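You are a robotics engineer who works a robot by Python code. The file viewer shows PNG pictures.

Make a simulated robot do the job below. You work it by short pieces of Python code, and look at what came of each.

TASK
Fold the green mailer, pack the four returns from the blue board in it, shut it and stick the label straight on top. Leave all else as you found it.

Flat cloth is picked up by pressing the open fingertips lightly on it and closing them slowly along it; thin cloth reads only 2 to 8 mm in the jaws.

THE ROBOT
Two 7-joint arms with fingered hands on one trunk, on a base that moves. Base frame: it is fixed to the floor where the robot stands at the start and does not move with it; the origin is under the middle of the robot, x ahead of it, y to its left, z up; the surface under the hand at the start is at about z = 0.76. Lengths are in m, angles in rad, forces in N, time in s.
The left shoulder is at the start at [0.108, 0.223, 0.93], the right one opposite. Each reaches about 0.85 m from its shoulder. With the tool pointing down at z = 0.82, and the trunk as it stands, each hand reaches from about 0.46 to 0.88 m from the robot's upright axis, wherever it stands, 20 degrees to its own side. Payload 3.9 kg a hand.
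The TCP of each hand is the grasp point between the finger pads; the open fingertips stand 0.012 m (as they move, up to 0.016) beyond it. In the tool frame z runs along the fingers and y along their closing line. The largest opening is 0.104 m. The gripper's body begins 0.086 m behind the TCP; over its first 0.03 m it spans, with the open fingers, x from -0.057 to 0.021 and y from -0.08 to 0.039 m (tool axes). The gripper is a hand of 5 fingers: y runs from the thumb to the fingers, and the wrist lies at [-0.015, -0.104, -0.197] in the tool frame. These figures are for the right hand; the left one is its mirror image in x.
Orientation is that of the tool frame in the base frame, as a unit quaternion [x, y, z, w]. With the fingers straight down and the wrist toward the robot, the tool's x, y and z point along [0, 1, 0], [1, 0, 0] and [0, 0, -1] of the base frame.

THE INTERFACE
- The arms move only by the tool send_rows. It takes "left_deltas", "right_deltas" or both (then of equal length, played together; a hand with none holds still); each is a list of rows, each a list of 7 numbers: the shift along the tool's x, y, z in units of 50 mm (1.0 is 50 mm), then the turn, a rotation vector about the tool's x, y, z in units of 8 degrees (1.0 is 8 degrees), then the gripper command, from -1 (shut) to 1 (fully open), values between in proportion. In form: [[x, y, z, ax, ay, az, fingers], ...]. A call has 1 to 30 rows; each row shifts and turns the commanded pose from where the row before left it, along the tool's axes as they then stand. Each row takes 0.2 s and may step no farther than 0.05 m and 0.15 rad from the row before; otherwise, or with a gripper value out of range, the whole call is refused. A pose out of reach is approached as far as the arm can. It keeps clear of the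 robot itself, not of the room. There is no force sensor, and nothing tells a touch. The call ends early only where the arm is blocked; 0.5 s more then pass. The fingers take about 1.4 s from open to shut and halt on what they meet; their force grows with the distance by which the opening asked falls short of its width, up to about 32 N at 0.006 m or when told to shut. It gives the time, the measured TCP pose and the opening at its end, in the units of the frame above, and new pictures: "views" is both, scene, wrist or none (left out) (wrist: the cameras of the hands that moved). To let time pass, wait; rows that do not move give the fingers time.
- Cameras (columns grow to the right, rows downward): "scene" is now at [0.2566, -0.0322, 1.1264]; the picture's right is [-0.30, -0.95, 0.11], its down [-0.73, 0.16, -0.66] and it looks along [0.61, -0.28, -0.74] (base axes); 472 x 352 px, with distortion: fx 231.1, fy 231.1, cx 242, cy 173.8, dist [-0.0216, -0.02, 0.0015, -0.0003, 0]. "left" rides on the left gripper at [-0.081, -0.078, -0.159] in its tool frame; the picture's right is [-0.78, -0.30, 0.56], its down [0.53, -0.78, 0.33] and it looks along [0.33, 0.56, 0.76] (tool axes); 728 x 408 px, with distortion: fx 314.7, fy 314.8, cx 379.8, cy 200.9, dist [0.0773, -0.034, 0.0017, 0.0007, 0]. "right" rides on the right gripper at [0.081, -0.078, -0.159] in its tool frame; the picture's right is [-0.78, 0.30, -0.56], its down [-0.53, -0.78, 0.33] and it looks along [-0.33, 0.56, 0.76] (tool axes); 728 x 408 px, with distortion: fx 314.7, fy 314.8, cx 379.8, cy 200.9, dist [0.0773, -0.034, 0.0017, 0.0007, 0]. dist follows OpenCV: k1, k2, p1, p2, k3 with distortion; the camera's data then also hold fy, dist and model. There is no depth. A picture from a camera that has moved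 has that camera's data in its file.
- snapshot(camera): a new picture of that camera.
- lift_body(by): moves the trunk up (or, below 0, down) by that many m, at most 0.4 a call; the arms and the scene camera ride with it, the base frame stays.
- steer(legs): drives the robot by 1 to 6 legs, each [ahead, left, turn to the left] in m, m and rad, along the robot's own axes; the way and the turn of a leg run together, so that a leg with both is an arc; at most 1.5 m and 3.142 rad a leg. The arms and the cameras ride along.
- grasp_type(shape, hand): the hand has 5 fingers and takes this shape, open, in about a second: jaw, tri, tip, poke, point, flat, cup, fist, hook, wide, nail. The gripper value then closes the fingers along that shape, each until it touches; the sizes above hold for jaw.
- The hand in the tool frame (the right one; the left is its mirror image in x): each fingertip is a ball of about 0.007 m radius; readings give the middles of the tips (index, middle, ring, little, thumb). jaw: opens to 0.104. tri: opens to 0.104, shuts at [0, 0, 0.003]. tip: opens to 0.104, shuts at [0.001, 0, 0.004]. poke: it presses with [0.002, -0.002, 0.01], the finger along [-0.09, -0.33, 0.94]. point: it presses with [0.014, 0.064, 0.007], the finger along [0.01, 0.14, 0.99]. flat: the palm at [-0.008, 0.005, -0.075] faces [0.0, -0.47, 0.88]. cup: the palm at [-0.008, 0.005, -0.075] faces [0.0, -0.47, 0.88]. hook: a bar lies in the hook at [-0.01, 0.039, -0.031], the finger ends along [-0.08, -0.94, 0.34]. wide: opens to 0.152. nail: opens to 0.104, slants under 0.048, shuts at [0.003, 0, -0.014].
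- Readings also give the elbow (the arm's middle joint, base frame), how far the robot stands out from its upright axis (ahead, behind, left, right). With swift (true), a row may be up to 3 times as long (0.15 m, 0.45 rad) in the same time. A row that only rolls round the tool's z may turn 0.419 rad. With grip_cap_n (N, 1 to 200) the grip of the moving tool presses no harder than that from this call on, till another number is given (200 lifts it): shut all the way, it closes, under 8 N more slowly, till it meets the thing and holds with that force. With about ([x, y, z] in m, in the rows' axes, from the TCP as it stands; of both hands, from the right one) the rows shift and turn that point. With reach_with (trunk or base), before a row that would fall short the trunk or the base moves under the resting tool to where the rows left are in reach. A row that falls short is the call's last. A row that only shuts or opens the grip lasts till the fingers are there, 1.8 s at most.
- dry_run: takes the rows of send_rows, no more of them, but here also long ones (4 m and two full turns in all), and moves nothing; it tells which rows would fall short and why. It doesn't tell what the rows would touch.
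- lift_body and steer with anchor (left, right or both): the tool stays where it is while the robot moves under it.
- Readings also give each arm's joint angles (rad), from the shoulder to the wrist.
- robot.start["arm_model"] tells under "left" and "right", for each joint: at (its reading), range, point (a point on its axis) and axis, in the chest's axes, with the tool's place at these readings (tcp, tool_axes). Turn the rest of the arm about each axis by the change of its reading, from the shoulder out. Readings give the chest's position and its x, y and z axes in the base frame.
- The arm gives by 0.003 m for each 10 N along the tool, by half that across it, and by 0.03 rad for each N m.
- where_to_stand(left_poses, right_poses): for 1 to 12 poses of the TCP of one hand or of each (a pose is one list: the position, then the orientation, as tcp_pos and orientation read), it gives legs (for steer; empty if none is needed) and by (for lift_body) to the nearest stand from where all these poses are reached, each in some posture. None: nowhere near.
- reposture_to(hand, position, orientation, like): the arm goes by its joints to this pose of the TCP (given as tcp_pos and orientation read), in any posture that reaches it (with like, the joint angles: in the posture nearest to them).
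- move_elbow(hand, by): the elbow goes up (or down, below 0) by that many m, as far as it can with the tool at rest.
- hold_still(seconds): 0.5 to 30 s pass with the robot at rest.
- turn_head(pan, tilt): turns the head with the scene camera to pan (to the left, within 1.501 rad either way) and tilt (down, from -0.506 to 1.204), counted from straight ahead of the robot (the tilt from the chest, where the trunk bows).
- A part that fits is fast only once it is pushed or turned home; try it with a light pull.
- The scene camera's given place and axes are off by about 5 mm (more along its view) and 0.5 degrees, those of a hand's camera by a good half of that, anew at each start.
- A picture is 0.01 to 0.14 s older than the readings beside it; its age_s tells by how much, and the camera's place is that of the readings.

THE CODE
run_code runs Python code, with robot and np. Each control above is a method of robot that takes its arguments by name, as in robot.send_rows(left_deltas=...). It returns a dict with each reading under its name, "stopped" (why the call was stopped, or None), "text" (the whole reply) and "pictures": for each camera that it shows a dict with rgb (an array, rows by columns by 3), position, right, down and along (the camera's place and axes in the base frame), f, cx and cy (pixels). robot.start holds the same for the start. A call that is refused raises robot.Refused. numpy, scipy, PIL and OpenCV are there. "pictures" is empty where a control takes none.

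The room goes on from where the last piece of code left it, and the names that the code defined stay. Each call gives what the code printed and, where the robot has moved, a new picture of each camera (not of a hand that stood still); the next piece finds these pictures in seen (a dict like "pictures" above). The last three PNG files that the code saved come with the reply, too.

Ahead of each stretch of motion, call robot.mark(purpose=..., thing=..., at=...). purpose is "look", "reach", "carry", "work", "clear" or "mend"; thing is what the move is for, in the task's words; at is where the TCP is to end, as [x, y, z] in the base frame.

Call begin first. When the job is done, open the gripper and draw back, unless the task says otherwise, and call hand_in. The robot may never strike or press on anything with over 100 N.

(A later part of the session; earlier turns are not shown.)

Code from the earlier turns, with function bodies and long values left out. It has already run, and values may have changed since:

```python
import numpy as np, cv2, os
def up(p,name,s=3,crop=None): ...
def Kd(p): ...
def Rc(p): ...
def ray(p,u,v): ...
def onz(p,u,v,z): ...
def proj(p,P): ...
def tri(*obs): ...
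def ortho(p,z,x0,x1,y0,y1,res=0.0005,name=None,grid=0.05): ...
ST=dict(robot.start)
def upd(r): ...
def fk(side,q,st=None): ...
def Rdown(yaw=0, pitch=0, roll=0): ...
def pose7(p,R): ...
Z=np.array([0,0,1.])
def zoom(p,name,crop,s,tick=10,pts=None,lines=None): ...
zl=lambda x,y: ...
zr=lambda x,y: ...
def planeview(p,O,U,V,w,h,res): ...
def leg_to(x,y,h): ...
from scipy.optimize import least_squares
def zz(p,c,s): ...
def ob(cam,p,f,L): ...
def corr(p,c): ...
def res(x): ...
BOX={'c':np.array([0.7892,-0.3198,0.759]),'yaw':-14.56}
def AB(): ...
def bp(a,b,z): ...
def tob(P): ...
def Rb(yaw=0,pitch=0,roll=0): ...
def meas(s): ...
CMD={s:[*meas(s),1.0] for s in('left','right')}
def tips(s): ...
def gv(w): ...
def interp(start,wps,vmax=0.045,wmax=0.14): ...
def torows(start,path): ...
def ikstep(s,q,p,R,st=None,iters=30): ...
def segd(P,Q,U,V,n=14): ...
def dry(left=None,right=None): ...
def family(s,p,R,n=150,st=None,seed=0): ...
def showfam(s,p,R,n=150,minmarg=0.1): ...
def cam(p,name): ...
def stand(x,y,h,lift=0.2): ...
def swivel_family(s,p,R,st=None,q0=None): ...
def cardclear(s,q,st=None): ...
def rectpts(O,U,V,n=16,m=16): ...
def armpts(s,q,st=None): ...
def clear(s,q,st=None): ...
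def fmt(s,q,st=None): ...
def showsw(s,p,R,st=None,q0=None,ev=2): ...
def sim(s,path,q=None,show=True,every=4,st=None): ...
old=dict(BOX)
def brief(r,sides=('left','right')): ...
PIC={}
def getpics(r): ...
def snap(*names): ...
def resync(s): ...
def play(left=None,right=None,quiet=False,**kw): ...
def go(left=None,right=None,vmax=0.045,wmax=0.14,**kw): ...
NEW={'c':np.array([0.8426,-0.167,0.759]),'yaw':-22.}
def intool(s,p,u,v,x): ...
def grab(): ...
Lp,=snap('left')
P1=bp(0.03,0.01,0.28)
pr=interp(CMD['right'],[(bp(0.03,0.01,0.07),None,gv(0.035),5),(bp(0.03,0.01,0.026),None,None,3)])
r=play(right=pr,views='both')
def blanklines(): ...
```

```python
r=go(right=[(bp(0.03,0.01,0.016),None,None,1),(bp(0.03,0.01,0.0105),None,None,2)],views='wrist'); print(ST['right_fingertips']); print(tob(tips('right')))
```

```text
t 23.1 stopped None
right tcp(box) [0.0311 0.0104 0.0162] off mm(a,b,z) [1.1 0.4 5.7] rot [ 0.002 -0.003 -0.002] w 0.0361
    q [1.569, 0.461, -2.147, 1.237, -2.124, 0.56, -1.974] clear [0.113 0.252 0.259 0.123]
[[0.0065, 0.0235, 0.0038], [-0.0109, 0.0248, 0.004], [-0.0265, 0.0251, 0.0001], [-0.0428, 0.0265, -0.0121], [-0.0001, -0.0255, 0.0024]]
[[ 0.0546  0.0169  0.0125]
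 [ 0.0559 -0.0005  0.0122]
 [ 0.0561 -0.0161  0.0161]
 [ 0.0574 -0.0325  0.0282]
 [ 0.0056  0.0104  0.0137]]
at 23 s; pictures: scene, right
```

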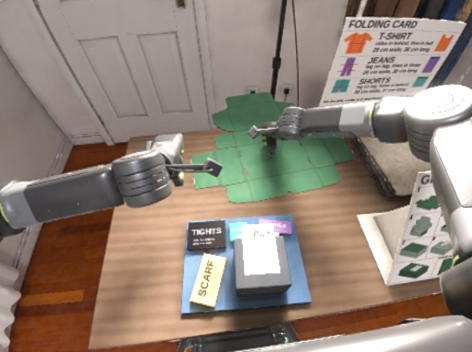

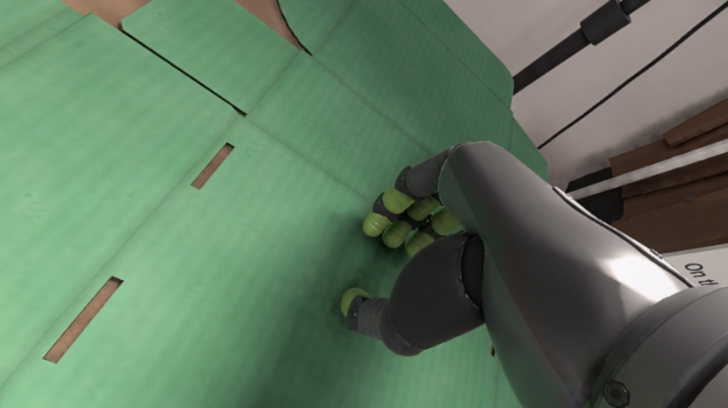

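```python
Pold=bp(0.03,0.01,0.0137)
BOX.update(NEW)
robot.mark(purpose="carry",thing="green mailer (slide the blank into the free part of the table)",at=list(map(float,bp(0.03,0.01,0.016))))
pr=interp(CMD['right'],[(Pold,None,None,1),(bp(0.03,0.01,0.0137),Rb(),None,12)]); sim('right',pr,show=False)
r=play(right=pr,views='both'); print(tob(tips('right')))
snap('left')
zoom(PIC['right'],'a.png',(0,0,728,408),2,tick=0,pts=tips('right'),lines=blanklines())
zoom(PIC['left'],'b.png',(0,0,728,408),2,tick=0,pts=tips('right'),lines=blanklines())
```

```text
right rows 13 min clear [0.111 0.226 0.26  0.118] max err 0.0002
t 26.2 stopped None
right tcp(box) [0.0296 0.0094 0.0156] off mm(a,b,z) [-0.4 -0.6  1.9] rot [-0.001 -0.006 -0.003] w 0.035
    q [1.48, 0.101, -2.009, 1.061, -2.203, 0.857, -1.731] clear [0.171 0.226 0.399 0.122]
[[ 0.0532  0.0152  0.0113]
 [ 0.053  -0.0022  0.0114]
 [ 0.0547 -0.0172  0.0156]
 [ 0.0559 -0.0335  0.0278]
 [ 0.0042  0.0094  0.0131]]
at 26 s; pictures: scene, right, a.png, b.png
```

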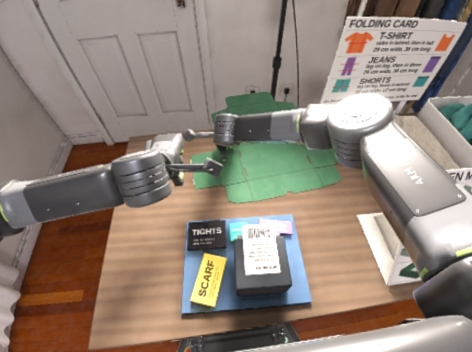

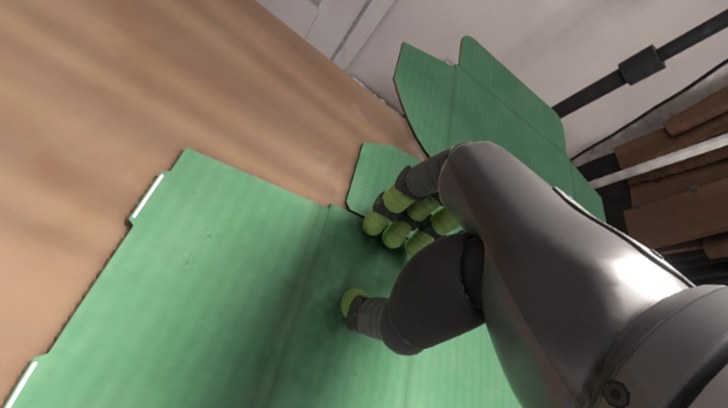

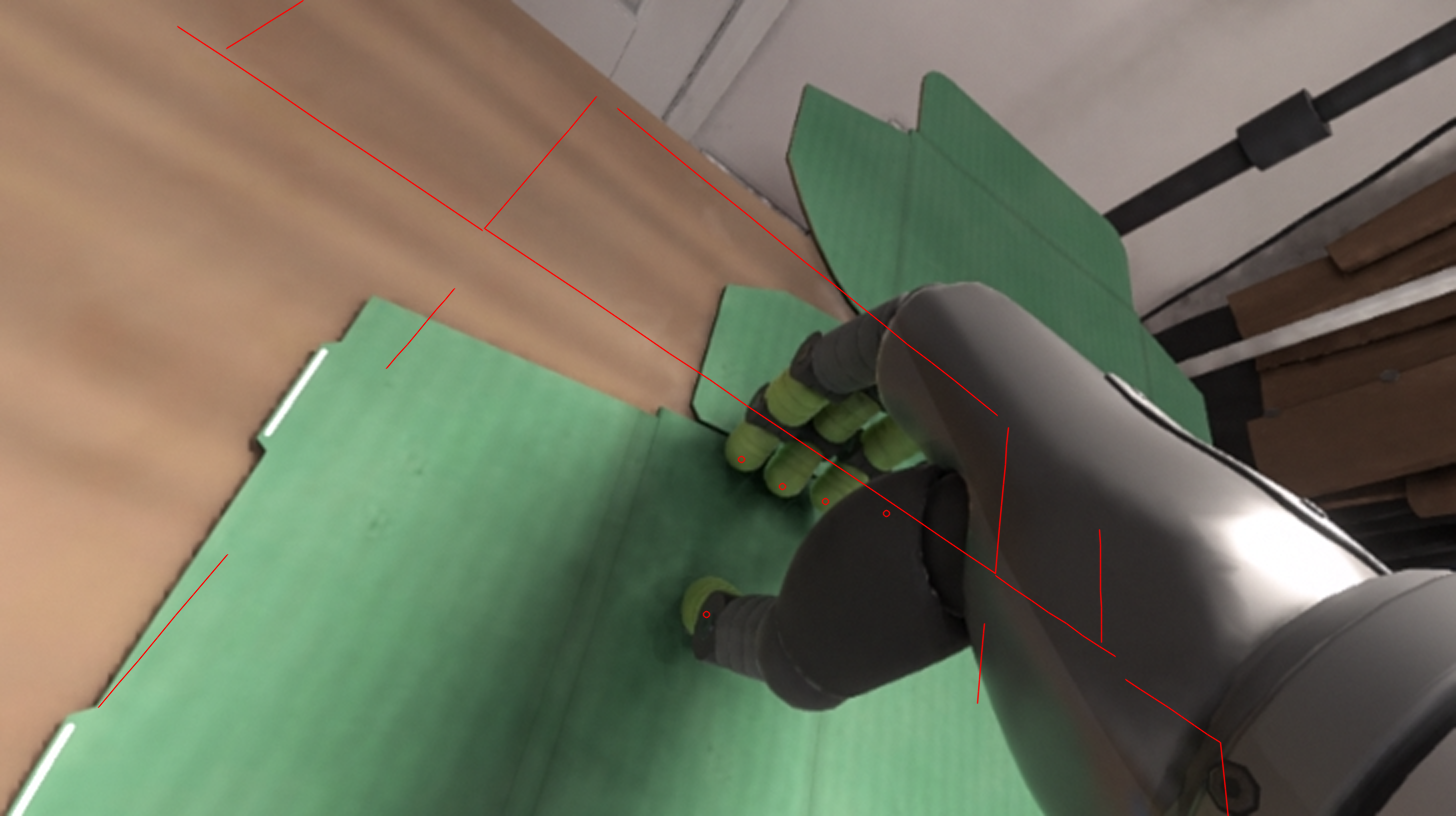

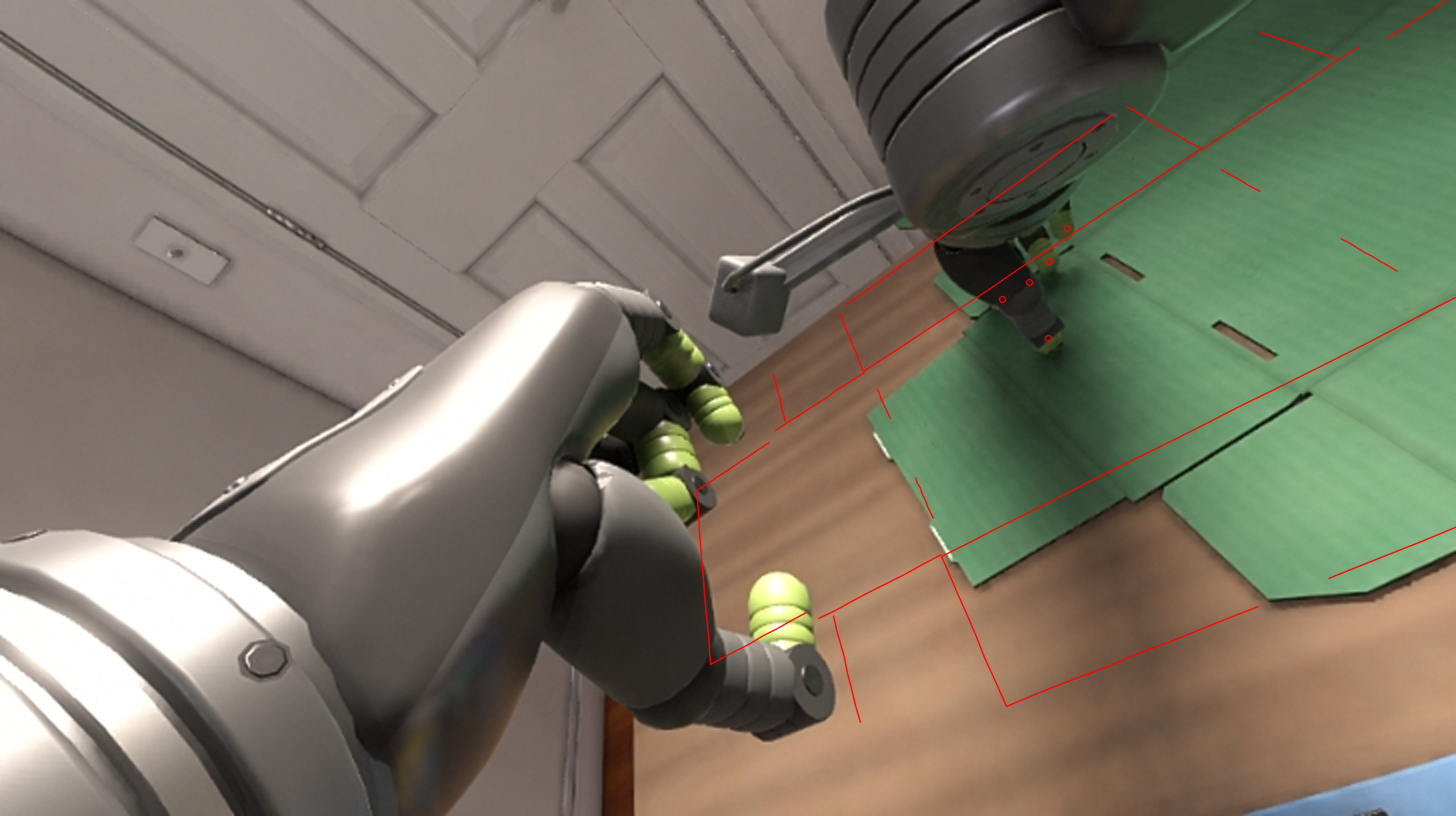

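```python
BOX.update(old); BOX['c']=np.array([0.7892,-0.3198,0.761])
def handsph(s,p,R):
    m=np.array([1 if s=='right' else -1,1,1])
    S=[((0.081,-0.078,-0.159),0.025),((0.055,-0.08,-0.163),0.012),((0.035,-0.08,-0.165),0.012),((-0.015,-0.104,-0.197),0.055),((-0.015,-0.075,-0.158),0.042),((-0.015,-0.05,-0.125),0.038),((-0.015,-0.02,-0.095),0.04),((-0.015,0.015,-0.075),0.036),((0,-0.048,-0.06),0.016),((-0.015,0.03,-0.04),0.028)]
    return np.array([p+R@(np.array(c)*m) for c,_ in S]),np.array([r for _,r in S])
def handgap(pl,pr):
    n=max(len(pl),len(pr)); out=[]
    for i in range(n):
        a,ra=handsph('left',*pl[min(i,len(pl)-1)][:2]); b,rb=handsph('right',*pr[min(i,len(pr)-1)][:2])
        out.append((np.linalg.norm(a[:,None]-b[None],axis=2)-ra[:,None]-rb[None]).min())
    return np.round(out,3)
def at(P,R,off): return np.array(P)-R@np.array(off)
THN=np.array([-0.0011,-0.0299,-0.0151])   # left thumb tip, nail shape at 44 mm
Rs=Rb(0,8)
pl=interp(CMD['left'],[(at(bp(-0.170,0.16,0.10),Rs,THN),Rs,None,4),(at(bp(-0.170,0.105,0.05),Rs,THN),Rs,None,2),(at(bp(-0.170,0.105,0.018),Rs,THN),Rs,None,3)])
p0=CMD['right'][0]
pr=interp(CMD['right'],[(p0+np.array([0,-0.01,0.015]),None,None,1),(bp(0.025,0.0,0.03),Rb(0),None,4),(bp(0.025,0.0,0.0112),None,None,3)])
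sim('left',pl,show=False); sim('right',pr,every=3); print(handgap(pl,pr))
Re=Rb(-25,8); print('end gap',handgap([(at(bp(-0.05,0.115,0.05),Re,THN),Re)],[pr[-1]]))
robot.mark(purpose="reach",thing="floor and front wall of the green mailer",at=list(map(float,pl[-1][0])))
r=play(left=pl,right=pr,views='both'); print(tob(tips('right'))); print(ST['left_fingertips'],tob(tips('left')))
zoom(PIC['left'],'b.png',(200,100,728,408),2.5,tick=0,pts=tips('left'),lines=blanklines())
```

```text
left rows 9 min clear [0.288 0.075 0.474 0.107] max err 0.0002
2 [ 1.54  0.34 -2.03  1.23 -2.18  0.75 -1.86] elbow [ 0.496 -0.348  1.127] card/printer/sign/table [0.127 0.242 0.318 0.134] err 0.0000
5 [ 1.55  0.52 -2.07  1.28 -2.13  0.6  -2.04] elbow [ 0.457 -0.391  1.132] card/printer/sign/table [0.102 0.256 0.255 0.13 ] err 0.0001
7 [ 1.53  0.51 -2.07  1.25 -2.15  0.58 -2.03] elbow [ 0.459 -0.388  1.125] card/printer/sign/table [0.097 0.249 0.255 0.117] err 0.0001
right rows 8 min clear [0.097 0.236 0.255 0.117] max err 0.0001
[0.027 0.029 0.037 0.045 0.055 0.052 0.054 0.057 0.064]
end gap [-0.001]
t 29.2 stopped None
left tcp(box) [-0.1397  0.1093  0.0088] off mm(a,b,z) [-1.4  3.2  1.6] rot [ 0.003 -0.001  0.004] w 0.0442
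    q [1.009, 0.026, -1.58, 1.562, 0.176, -1.62, 1.658] clear [0.292 0.074 0.477 0.109]
right tcp(box) [0.0247 0.0006 0.0136] off mm(a,b,z) [-0.3  0.6  2.4] rot [ 0.004  0.001 -0.002] w 0.0356
    q [1.539, 0.517, -2.07, 1.274, -2.155, 0.602, -2.018] clear [0.096 0.25  0.255 0.121]
[[ 0.0482  0.0065  0.0092]
 [ 0.0481 -0.0109  0.0092]
 [ 0.0498 -0.0259  0.0133]
 [ 0.0512 -0.0423  0.0255]
 [-0.0008  0.0006  0.0112]]
[[-0.0008, 0.029, -0.0131], [0.0087, -0.0042, -0.0474], [0.0252, -0.007, -0.0554], [0.0374, -0.0079, -0.0616], [-0.0011, -0.0299, -0.0151]] [[-0.1128  0.1086  0.0258]
 [-0.1504  0.1178  0.0552]
 [-0.1544  0.1343  0.0628]
 [-0.1562  0.1464  0.0688]
 [-0.1714  0.108   0.0196]]
at 29 s; pictures: scene, right, left, b.png
```

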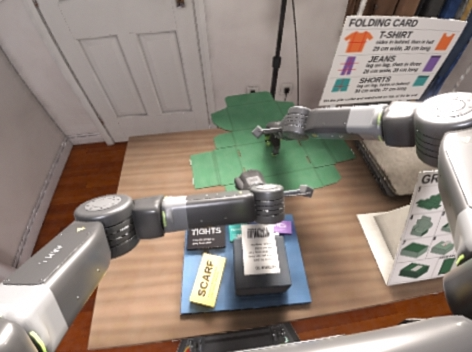

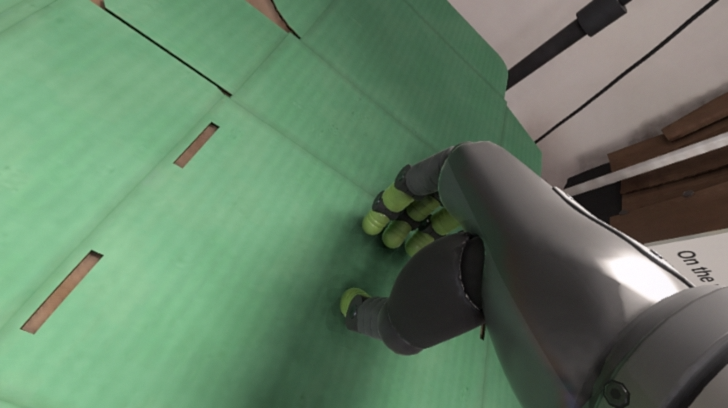

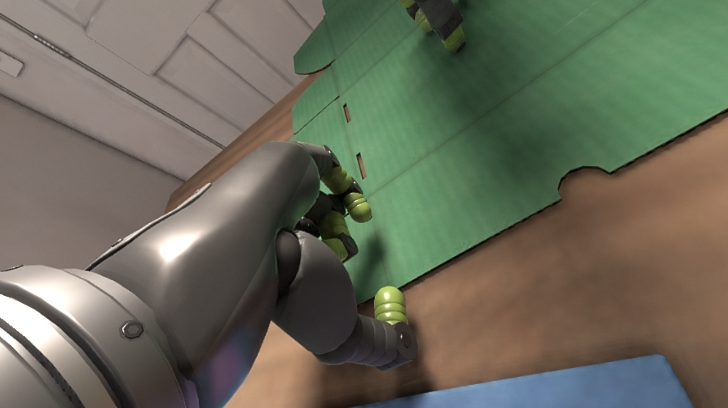

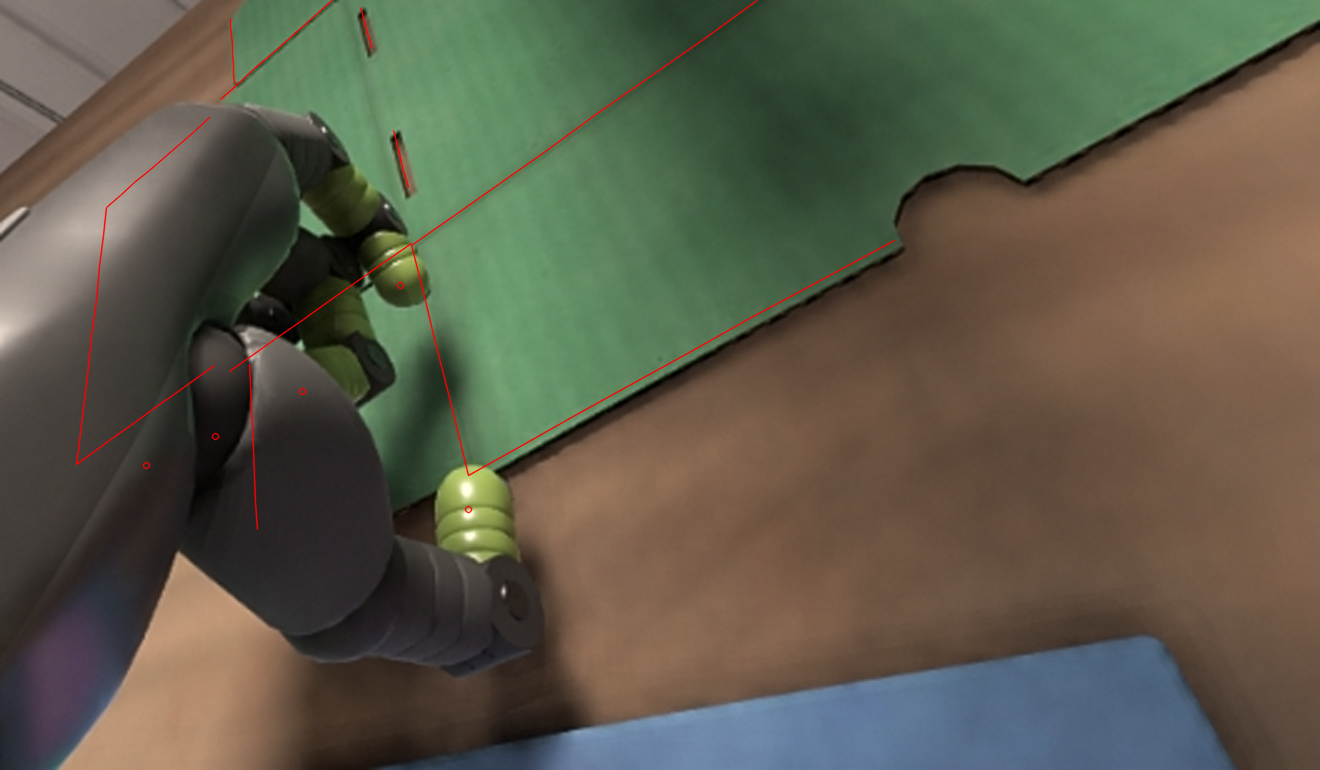

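```python
A,B=AB(); CMD['left'][0]=CMD['left'][0]-0.0005*A+0.0028*B+0.001*Z
robot.mark(purpose="work",thing="front wall of the green mailer (get the nail under it and fold it up)",at=list(map(float,bp(-0.03,0.115,0.04))))
r=go(left=[(at(bp(-0.167,0.103,0.0072),Rs,THN),Rs,None,3)],views='wrist'); print(ST['left_fingertips'][4],tob(tips('left'))[[0,4]])
zoom(PIC['left'],'b.png',(300,180,560,400),4,tick=0)
```

```text
t 30.3 stopped None
left tcp(box) [-0.1338  0.103  -0.0032] off mm(a,b,z) [ 1.5 -1.1  0.4] rot [ 0.003 -0.001  0.004] w 0.0442
    q [0.995, 0.005, -1.585, 1.506, 0.162, -1.585, 1.658] clear [0.288 0.07  0.47  0.098]
[-0.0011, -0.0299, -0.0151] [[-0.1069  0.1022  0.0138]
 [-0.1655  0.1017  0.0076]]
at 30 s; pictures: scene, left, b.png
```

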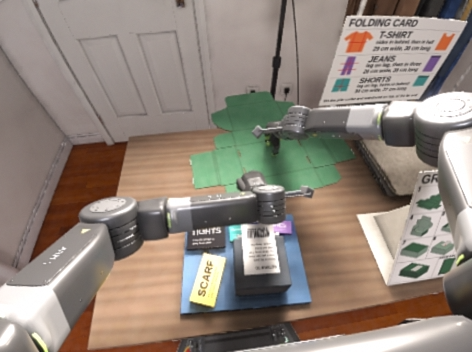

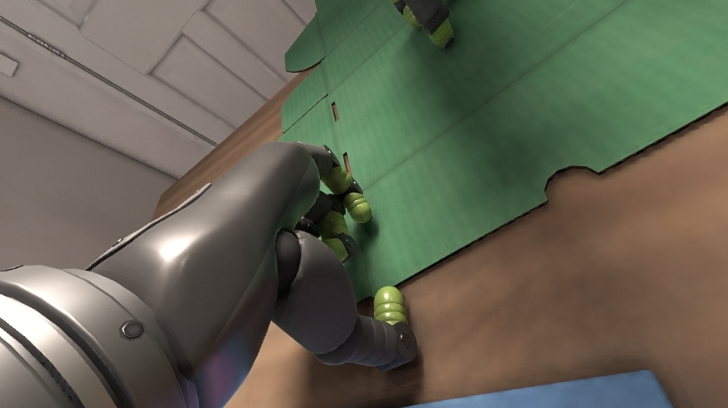

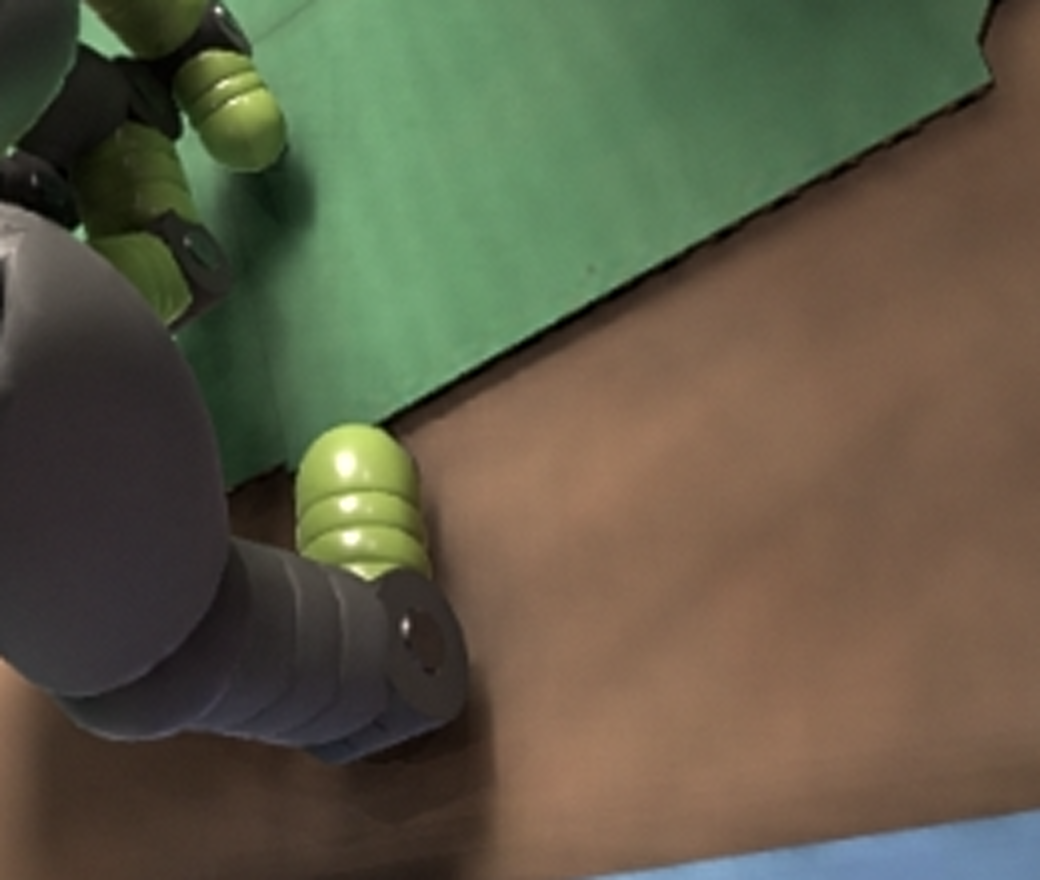

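```python
r=go(left=[(at(bp(-0.167,0.103,0.0047),Rs,THN),Rs,None,1)],views='wrist'); print(ST['left_fingertips'][4],tob(tips('left'))[[0,4]])
zoom(PIC['left'],'b.png',(300,180,560,400),4,tick=0)
```

```text
t 31.0 stopped None
left tcp(box) [-0.1336  0.1026 -0.0035] off mm(a,b,z) [ 1.7 -1.5  2.6] rot [0.002 0.001 0.004] w 0.0441
    q [0.993, 0.005, -1.583, 1.503, 0.164, -1.581, 1.656] clear [0.288 0.07  0.47  0.097]
[-0.0011, -0.0299, -0.0151] [[-0.1067  0.1019  0.0135]
 [-0.1653  0.1014  0.0073]]
at 31 s; pictures: scene, b.png
```

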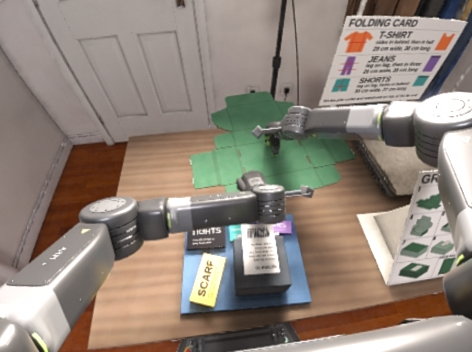

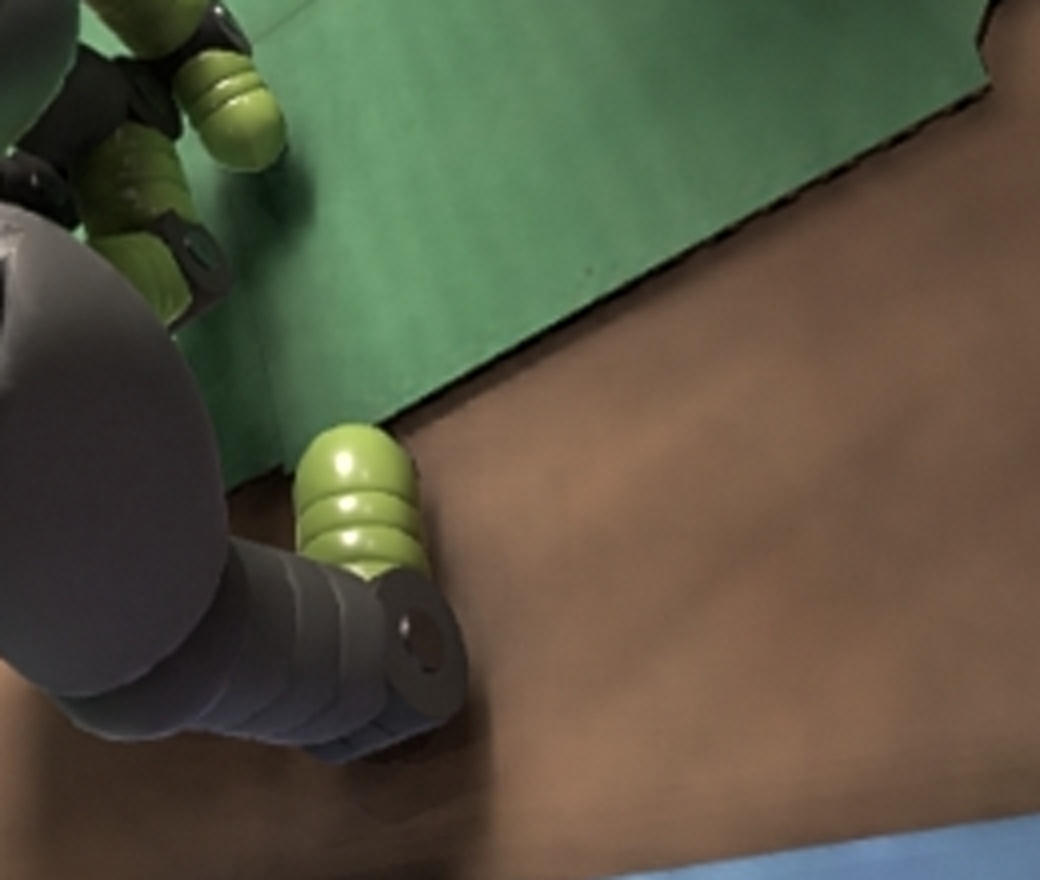

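```python
r=go(left=[(at(bp(-0.165,0.103,0.0060),Rs,THN),Rs,None,1),(at(bp(-0.156,0.103,0.0060),Rs,THN),Rs,None,3)],views='wrist'); print(ST['left_fingertips'][4],tob(tips('left'))[[0,4]])
zoom(PIC['left'],'b.png',(300,100,728,400),3,tick=0,lines=blanklines())
```

```text
t 32.3 stopped None
left tcp(box) [-0.1255  0.1017 -0.0026] off mm(a,b,z) [-1.2 -2.4  2.2] rot [0.004 0.005 0.004] w 0.0436
    q [1.002, 0.003, -1.571, 1.475, 0.175, -1.555, 1.637] clear [0.291 0.078 0.463 0.1  ]
[-0.0012, -0.0308, -0.0134] [[-0.0985  0.101   0.0142]
 [-0.1578  0.1004  0.0066]]
at 32 s; pictures: scene, left, b.png
```

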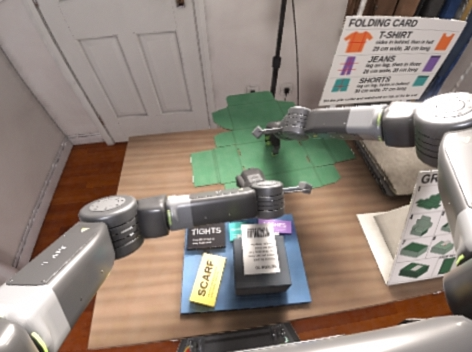

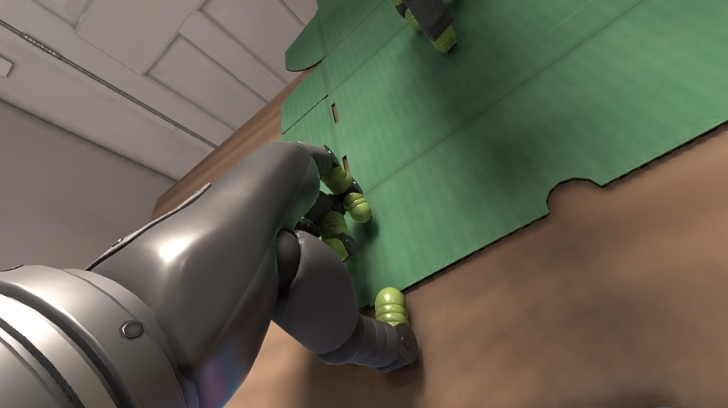

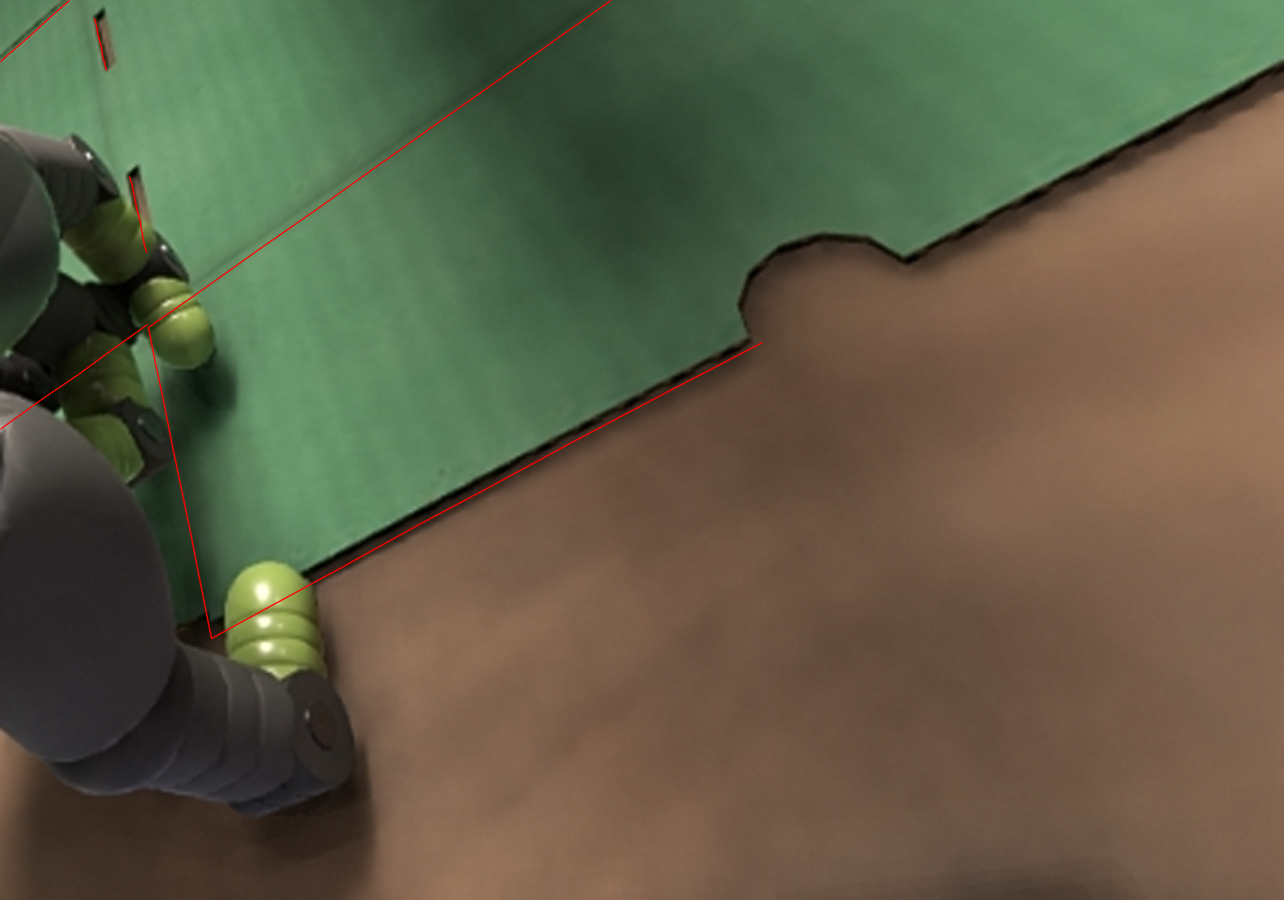

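```python
r=go(left=[(at(bp(-0.155,0.103,0.015),Rs,THN),Rs,None,4)],views='wrist'); print(ST['left_fingertips'][4],tob(tips('left'))[[0,4]])
zoom(PIC['left'],'b.png',(300,100,728,400),3,tick=0,lines=blanklines())
```

```text
t 33.6 stopped None
left tcp(box) [-0.1219  0.1025  0.005 ] off mm(a,b,z) [ 1.4 -1.6  0.8] rot [ 0.003 -0.001  0.004] w 0.0441
    q [1.011, 0.007, -1.56, 1.491, 0.176, -1.573, 1.628] clear [0.291 0.085 0.463 0.107]
[-0.0009, -0.0289, -0.0153] [[-0.095   0.1018  0.022 ]
 [-0.1526  0.1015  0.0161]]
at 34 s; pictures: scene, left, b.png
```

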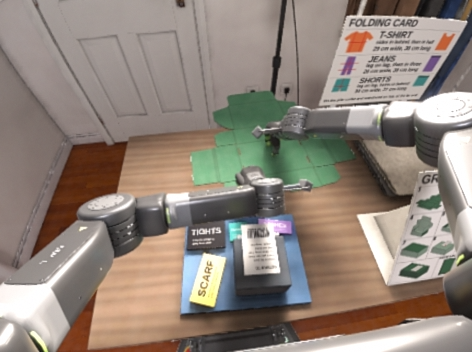

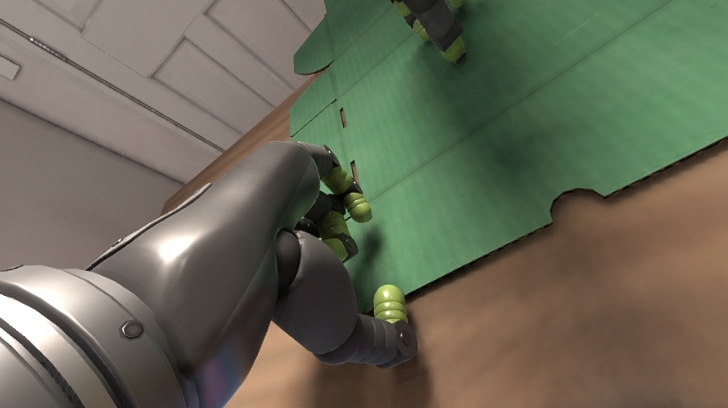

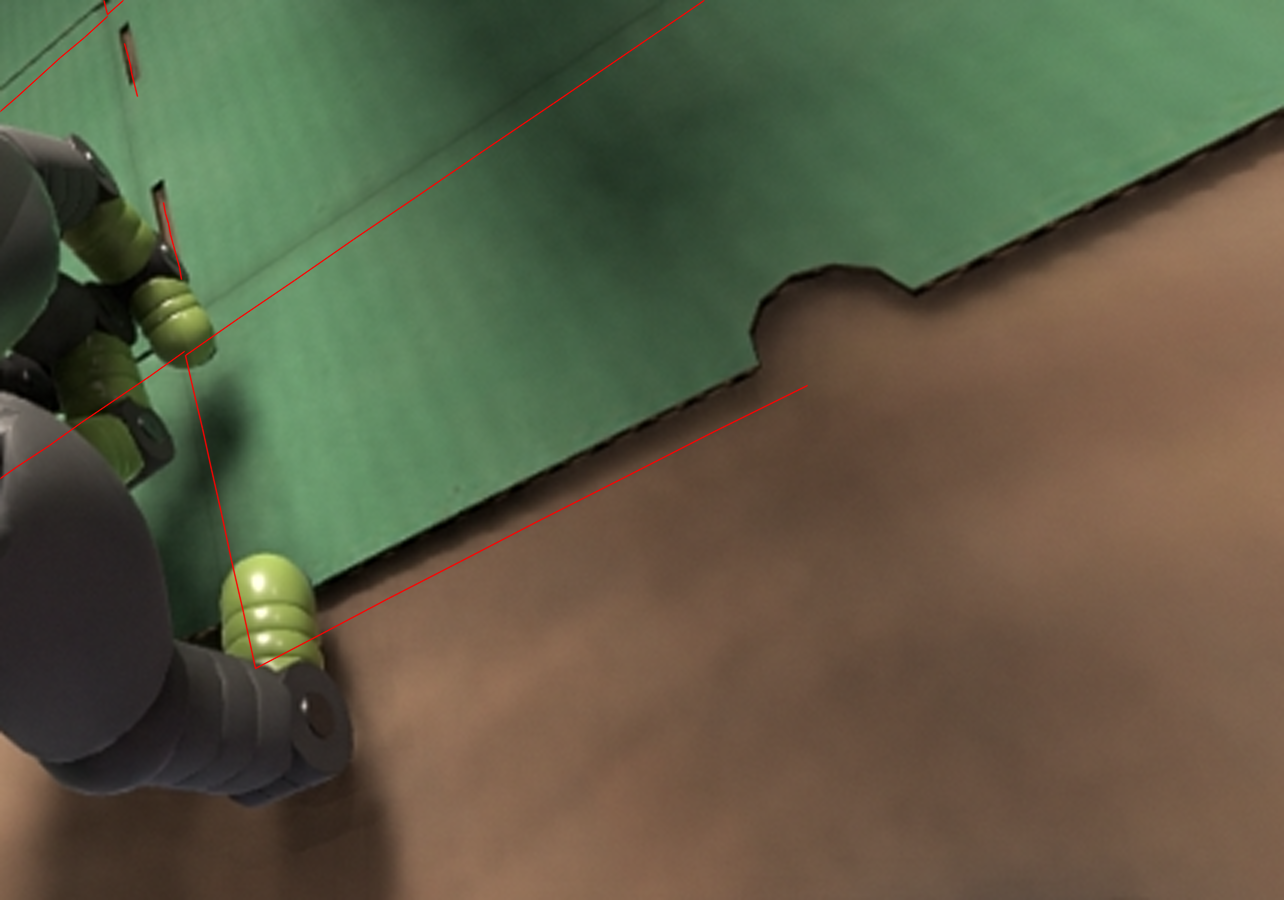

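```python
ANG=dict(front=0,back=0,eFL=0,eFR=0,eBL=0,eBR=0,oL=0,oR=0,sL=0,sR=0,iL=0,iR=0,lid=0,wL=0,wR=0,tuck=0)
DIM=dict(D=0.0784,W=0.119,We=0.116,Hf=0.0768,Hb=0.0786,Ho=0.0776,S=0.0055,Hi=0.0766,Ld=0.1485,Wl=0.1083,T=0.002)
def frames(ang=None):
    """each panel: origin O (on hinge), U along hinge, V away from hinge, N inner-face normal (box frame)"""
    g=dict(ANG); g.update(ang or {}); D=DIM; F={}
    def child(O,U,V0,N0,t):
        t=np.radians(t); return (O,U,V0*np.cos(t)+N0*np.sin(t),N0*np.cos(t)-V0*np.sin(t))
    ea,eb,ez=np.eye(3); z0=ez*D['T']
    F['floor']=(z0,eb,ea,ez)
    F['front']=child(z0-D['D']*ea,eb,-ea,ez,g['front']); F['back']=child(z0+D['D']*ea,eb,ea,ez,g['back'])
    for s,sb in(('L',1),('R',-1)):
        for w,k in(('front','eF'),('back','eB')):
            O,U,V,N=F[w]; F[k+s]=child(O+sb*D['We']*U,V,sb*U,N,g[k+s])
        F['o'+s]=child(z0+sb*D['W']*eb,ea,sb*eb,ez,g['o'+s])
        O,U,V,N=F['o'+s]; F['s'+s]=child(O+D['Ho']*V,U,V,N,g['s'+s])
        O,U,V,N=F['s'+s]; F['i'+s]=child(O+D['S']*V,U,V,N,g['i'+s])
    O,U,V,N=F['back']; F['lid']=child(O+D['Hb']*V,U,V,N,g['lid'])
    O,U,V,N=F['lid']; F['tuck']=child(O+D['Ld']*V,U,V,N,g['tuck'])
    for s,sb in(('L',1),('R',-1)): F['w'+s]=child(O+sb*D['Wl']*U,V,sb*U,N,g['w'+s])
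    return F
EAR=[(0.002,0),(0.002,0.068),(0.005,0.071),(0.0584,0.071),(0.0745,0.048),(0.0755,0)]
WING=[(0.002,0),(0.008,0.018),(0.03,0.044),(0.061,0.0674),(0.1163,0.0674),(0.146,0.0)]
INN=[(-0.0745,0),(-0.0703,0.0766),(-0.0545,0.0766),(-0.0535,0.081),(-0.027,0.081),(-0.026,0.0766),(0.026,0.0766),(0.027,0.081),(0.0535,0.081),(0.0545,0.0766),(0.0703,0.0766),(0.0745,0)]
OUT={'floor':[(-.119,-.0784),(.119,-.0784),(.119,.0784),(-.119,.0784)],'front':[(-.116,0),(-.116,.0768),(-.0117,.0768),(0,.066),(.0117,.0768),(.116,.0768),(.116,0)],'back':[(-.116,0),(-.116,.0786),(.116,.0786),(.116,0)],
'lid':[(-.1083,0),(-.1083,.1485),(.1083,.1485),(.1083,0)],'tuck':[(-.103,0),(-.103,.05),(-.09,.062),(.09,.062),(.103,.05),(.103,0)]}
for s in 'LR':
    OUT['eF'+s]=EAR;OUT['eB'+s]=EAR;OUT['w'+s]=WING;OUT['i'+s]=INN;OUT['o'+s]=[(-.0774,0),(-.0774,.0776),(.0774,.0776),(.0774,0)]
def b2w(P,box=None):
    box=box or BOX; t=np.radians(box['yaw']); return np.asarray(P)@np.array([[np.cos(t),np.sin(t),0],[-np.sin(t),np.cos(t),0],[0,0,1]])+box['c']
def pp(k,u,v,n=0,ang=None,box=None):
    O,U,V,N=frames(ang)[k]; return b2w(O+u*U+v*V+n*N,box)
def model(ang=None,only=None):
    F=frames(ang);L=[]
    for k,o in OUT.items():
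        if only and k not in only: continue
        O,U,V,N=F[k]; P=b2w(np.array([O+u*U+v*V for u,v in o])); L+=[(P[i-1],P[i]) for i in range(len(P))]
    for sa in(1,-1):
        for sb in(1,-1): L.append((bp(sa*.0255,sb*.112,.002),bp(sa*.0555,sb*.112,.002)))
    return L
def fit(obs,free=(),pose=True,apply=True,dz=False):
    """obs: (pic,panel,u,v,px,py) or (pic,panel,(u1,v1),(u2,v2),px,py,'line')"""
    def unpack(x):
        box={'c':BOX['c']+np.array([x[0],x[1],x[3]]),'yaw':BOX['yaw']+x[2]*100}; return box,{k:ANG[k]+x[4+i]*100 for i,k in enumerate(free)}
    def f(x):
        box,ang=unpack(x); F=frames(ang); out=[]
        for o in obs:
            O,U,V,N=F[o[1]]
            if len(o)==6: out+=list(proj(o[0],b2w(O+o[2]*U+o[3]*V,box))[0]-o[4:6])
            else:
                uv=proj(o[0],b2w(np.linspace(O+o[2][0]*U+o[2][1]*V,O+o[3][0]*U+o[3][1]*V,12),box)); q=np.array(o[4:6],float)
                i=np.argmin(np.linalg.norm((uv[1:]+uv[:-1])/2-q,axis=1)); d=uv[i+1]-uv[i]; d/=np.linalg.norm(d); e=q-uv[i]; out.append(d[0]*e[1]-d[1]*e[0])
        return np.r_[out,x[:3]*(5 if pose else 1e5),x[3]*(300 if dz else 1e5),x[4:]*0.3]
    s=least_squares(f,np.zeros(4+len(free)),diff_step=None,x_scale=0.01); box,ang=unpack(s.x)
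    print('box',box['c'],'yaw %.2f'%box['yaw'],'moved',np.round(tob(box['c'])*1000,1),{k:round(v,1) for k,v in ang.items()},'res',np.round(s.fun[:-(4+len(free))],1))
    if apply: BOX.update(box); ANG.update(ang)
def Z_(crop,s): return lambda x,y:(crop[0]+(x+.5)/s-.5,crop[1]+(y+.5)/s-.5)
Lp=PIC['left']; Rp,=snap('right')
zoom(Rp,'a.png',(0,0,400,408),3,tick=0,lines=model())
```

```text
at 34 s; pictures: a.png
```

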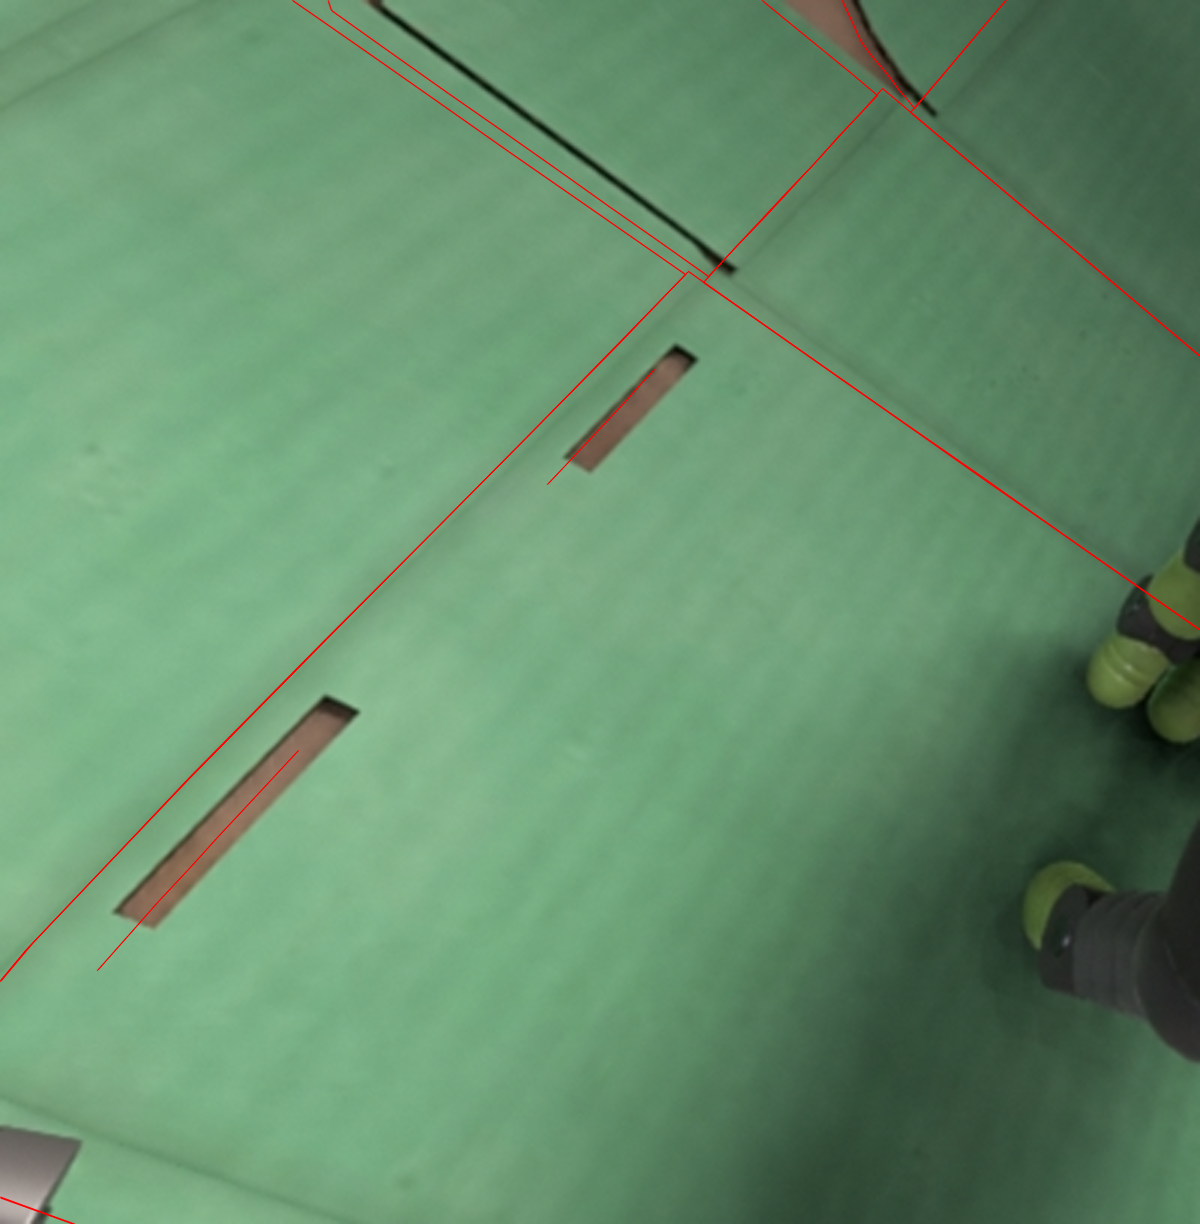

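```python
fr=Z_((0,0),3); fl=Z_((300,100),3)
obs=[(Rp,'floor',.112,-.0405,*fr(237,811)),(Rp,'floor',.112,.0405,*fr(631,408)),(Rp,'floor',.115,.0784,*fr(735,271)),(Rp,'floor',(-.1,-.0784),(.12,-.0784),*fr(150,1155),'l'),
(Lp,'floor',.112,.0405,*fl(129,54)),(Lp,'floor',(-.1,-.0784),(.12,-.0784),*fl(450,148),'l'),(Lp,'front',.0117,.0768,*fl(758,366)),(Lp,'front',-.0117,.0768,*fl(917,289)),(Lp,'front',(-.116,.0768),(.116,.0768),*fl(320,582),'l'),(Lp,'front',(-.116,.0768),(.116,.0768),*fl(1280,110),'l')]
fit(obs,free=('front',))
print(tob(tips('left'))[4],tob(pp('front',0.1,0.0768)))
```

```text
box [ 0.7937 -0.3207  0.761 ] yaw -16.09 moved [ 4.6  0.3 -0. ] {'front': np.float64(2.3)} res [ 1.2 -5.4  1.1 -3.1  0.7 -0.7  4.6  0.4  0.3  1.3 -0.6  0.3  1.9 -1.1  0.6 -0. ]
[-0.1598  0.097   0.0161] [-0.1551  0.1     0.0051]
at 34 s; pictures: none, as the robot has not moved
```

```python
HIST=[]
def getpics(r):
    for k,v in r.get('pictures',{}).items(): PIC[k]=cam(v,k); HIST.append((ST['clock'],k,PIC[k]))
Lprev=Lp
print(os.listdir('pics')[-8:])
A,B=AB()
r=go(left=[(CMD['left'][0]+0.0015*A+0.006*Z,None,None,2)],views='wrist'); print(ST['left_fingertips'][4],tob(tips('left'))[[0,4]])
zoom(PIC['left'],'b.png',(300,100,728,400),3,tick=0,lines=model())
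```

```text
['022_right.json', '003_left.png', '012_right.json', '001_scene.json', '025_right.png', '000_right.json', '019_scene.png', '012_scene.json']
t 34.5 stopped None
left tcp(box) [-0.127   0.0992  0.0105] off mm(a,b,z) [ 2.  -1.2  0.3] rot [ 0.    -0.     0.004] w 0.0441
    q [1.018, 0.009, -1.552, 1.497, 0.183, -1.578, 1.621] clear [0.292 0.09  0.462 0.112]
[-0.0009, -0.0289, -0.0153] [[-0.1001  0.0992  0.0275]
 [-0.1577  0.0973  0.0216]]
at 34 s; pictures: scene, left, b.png
```

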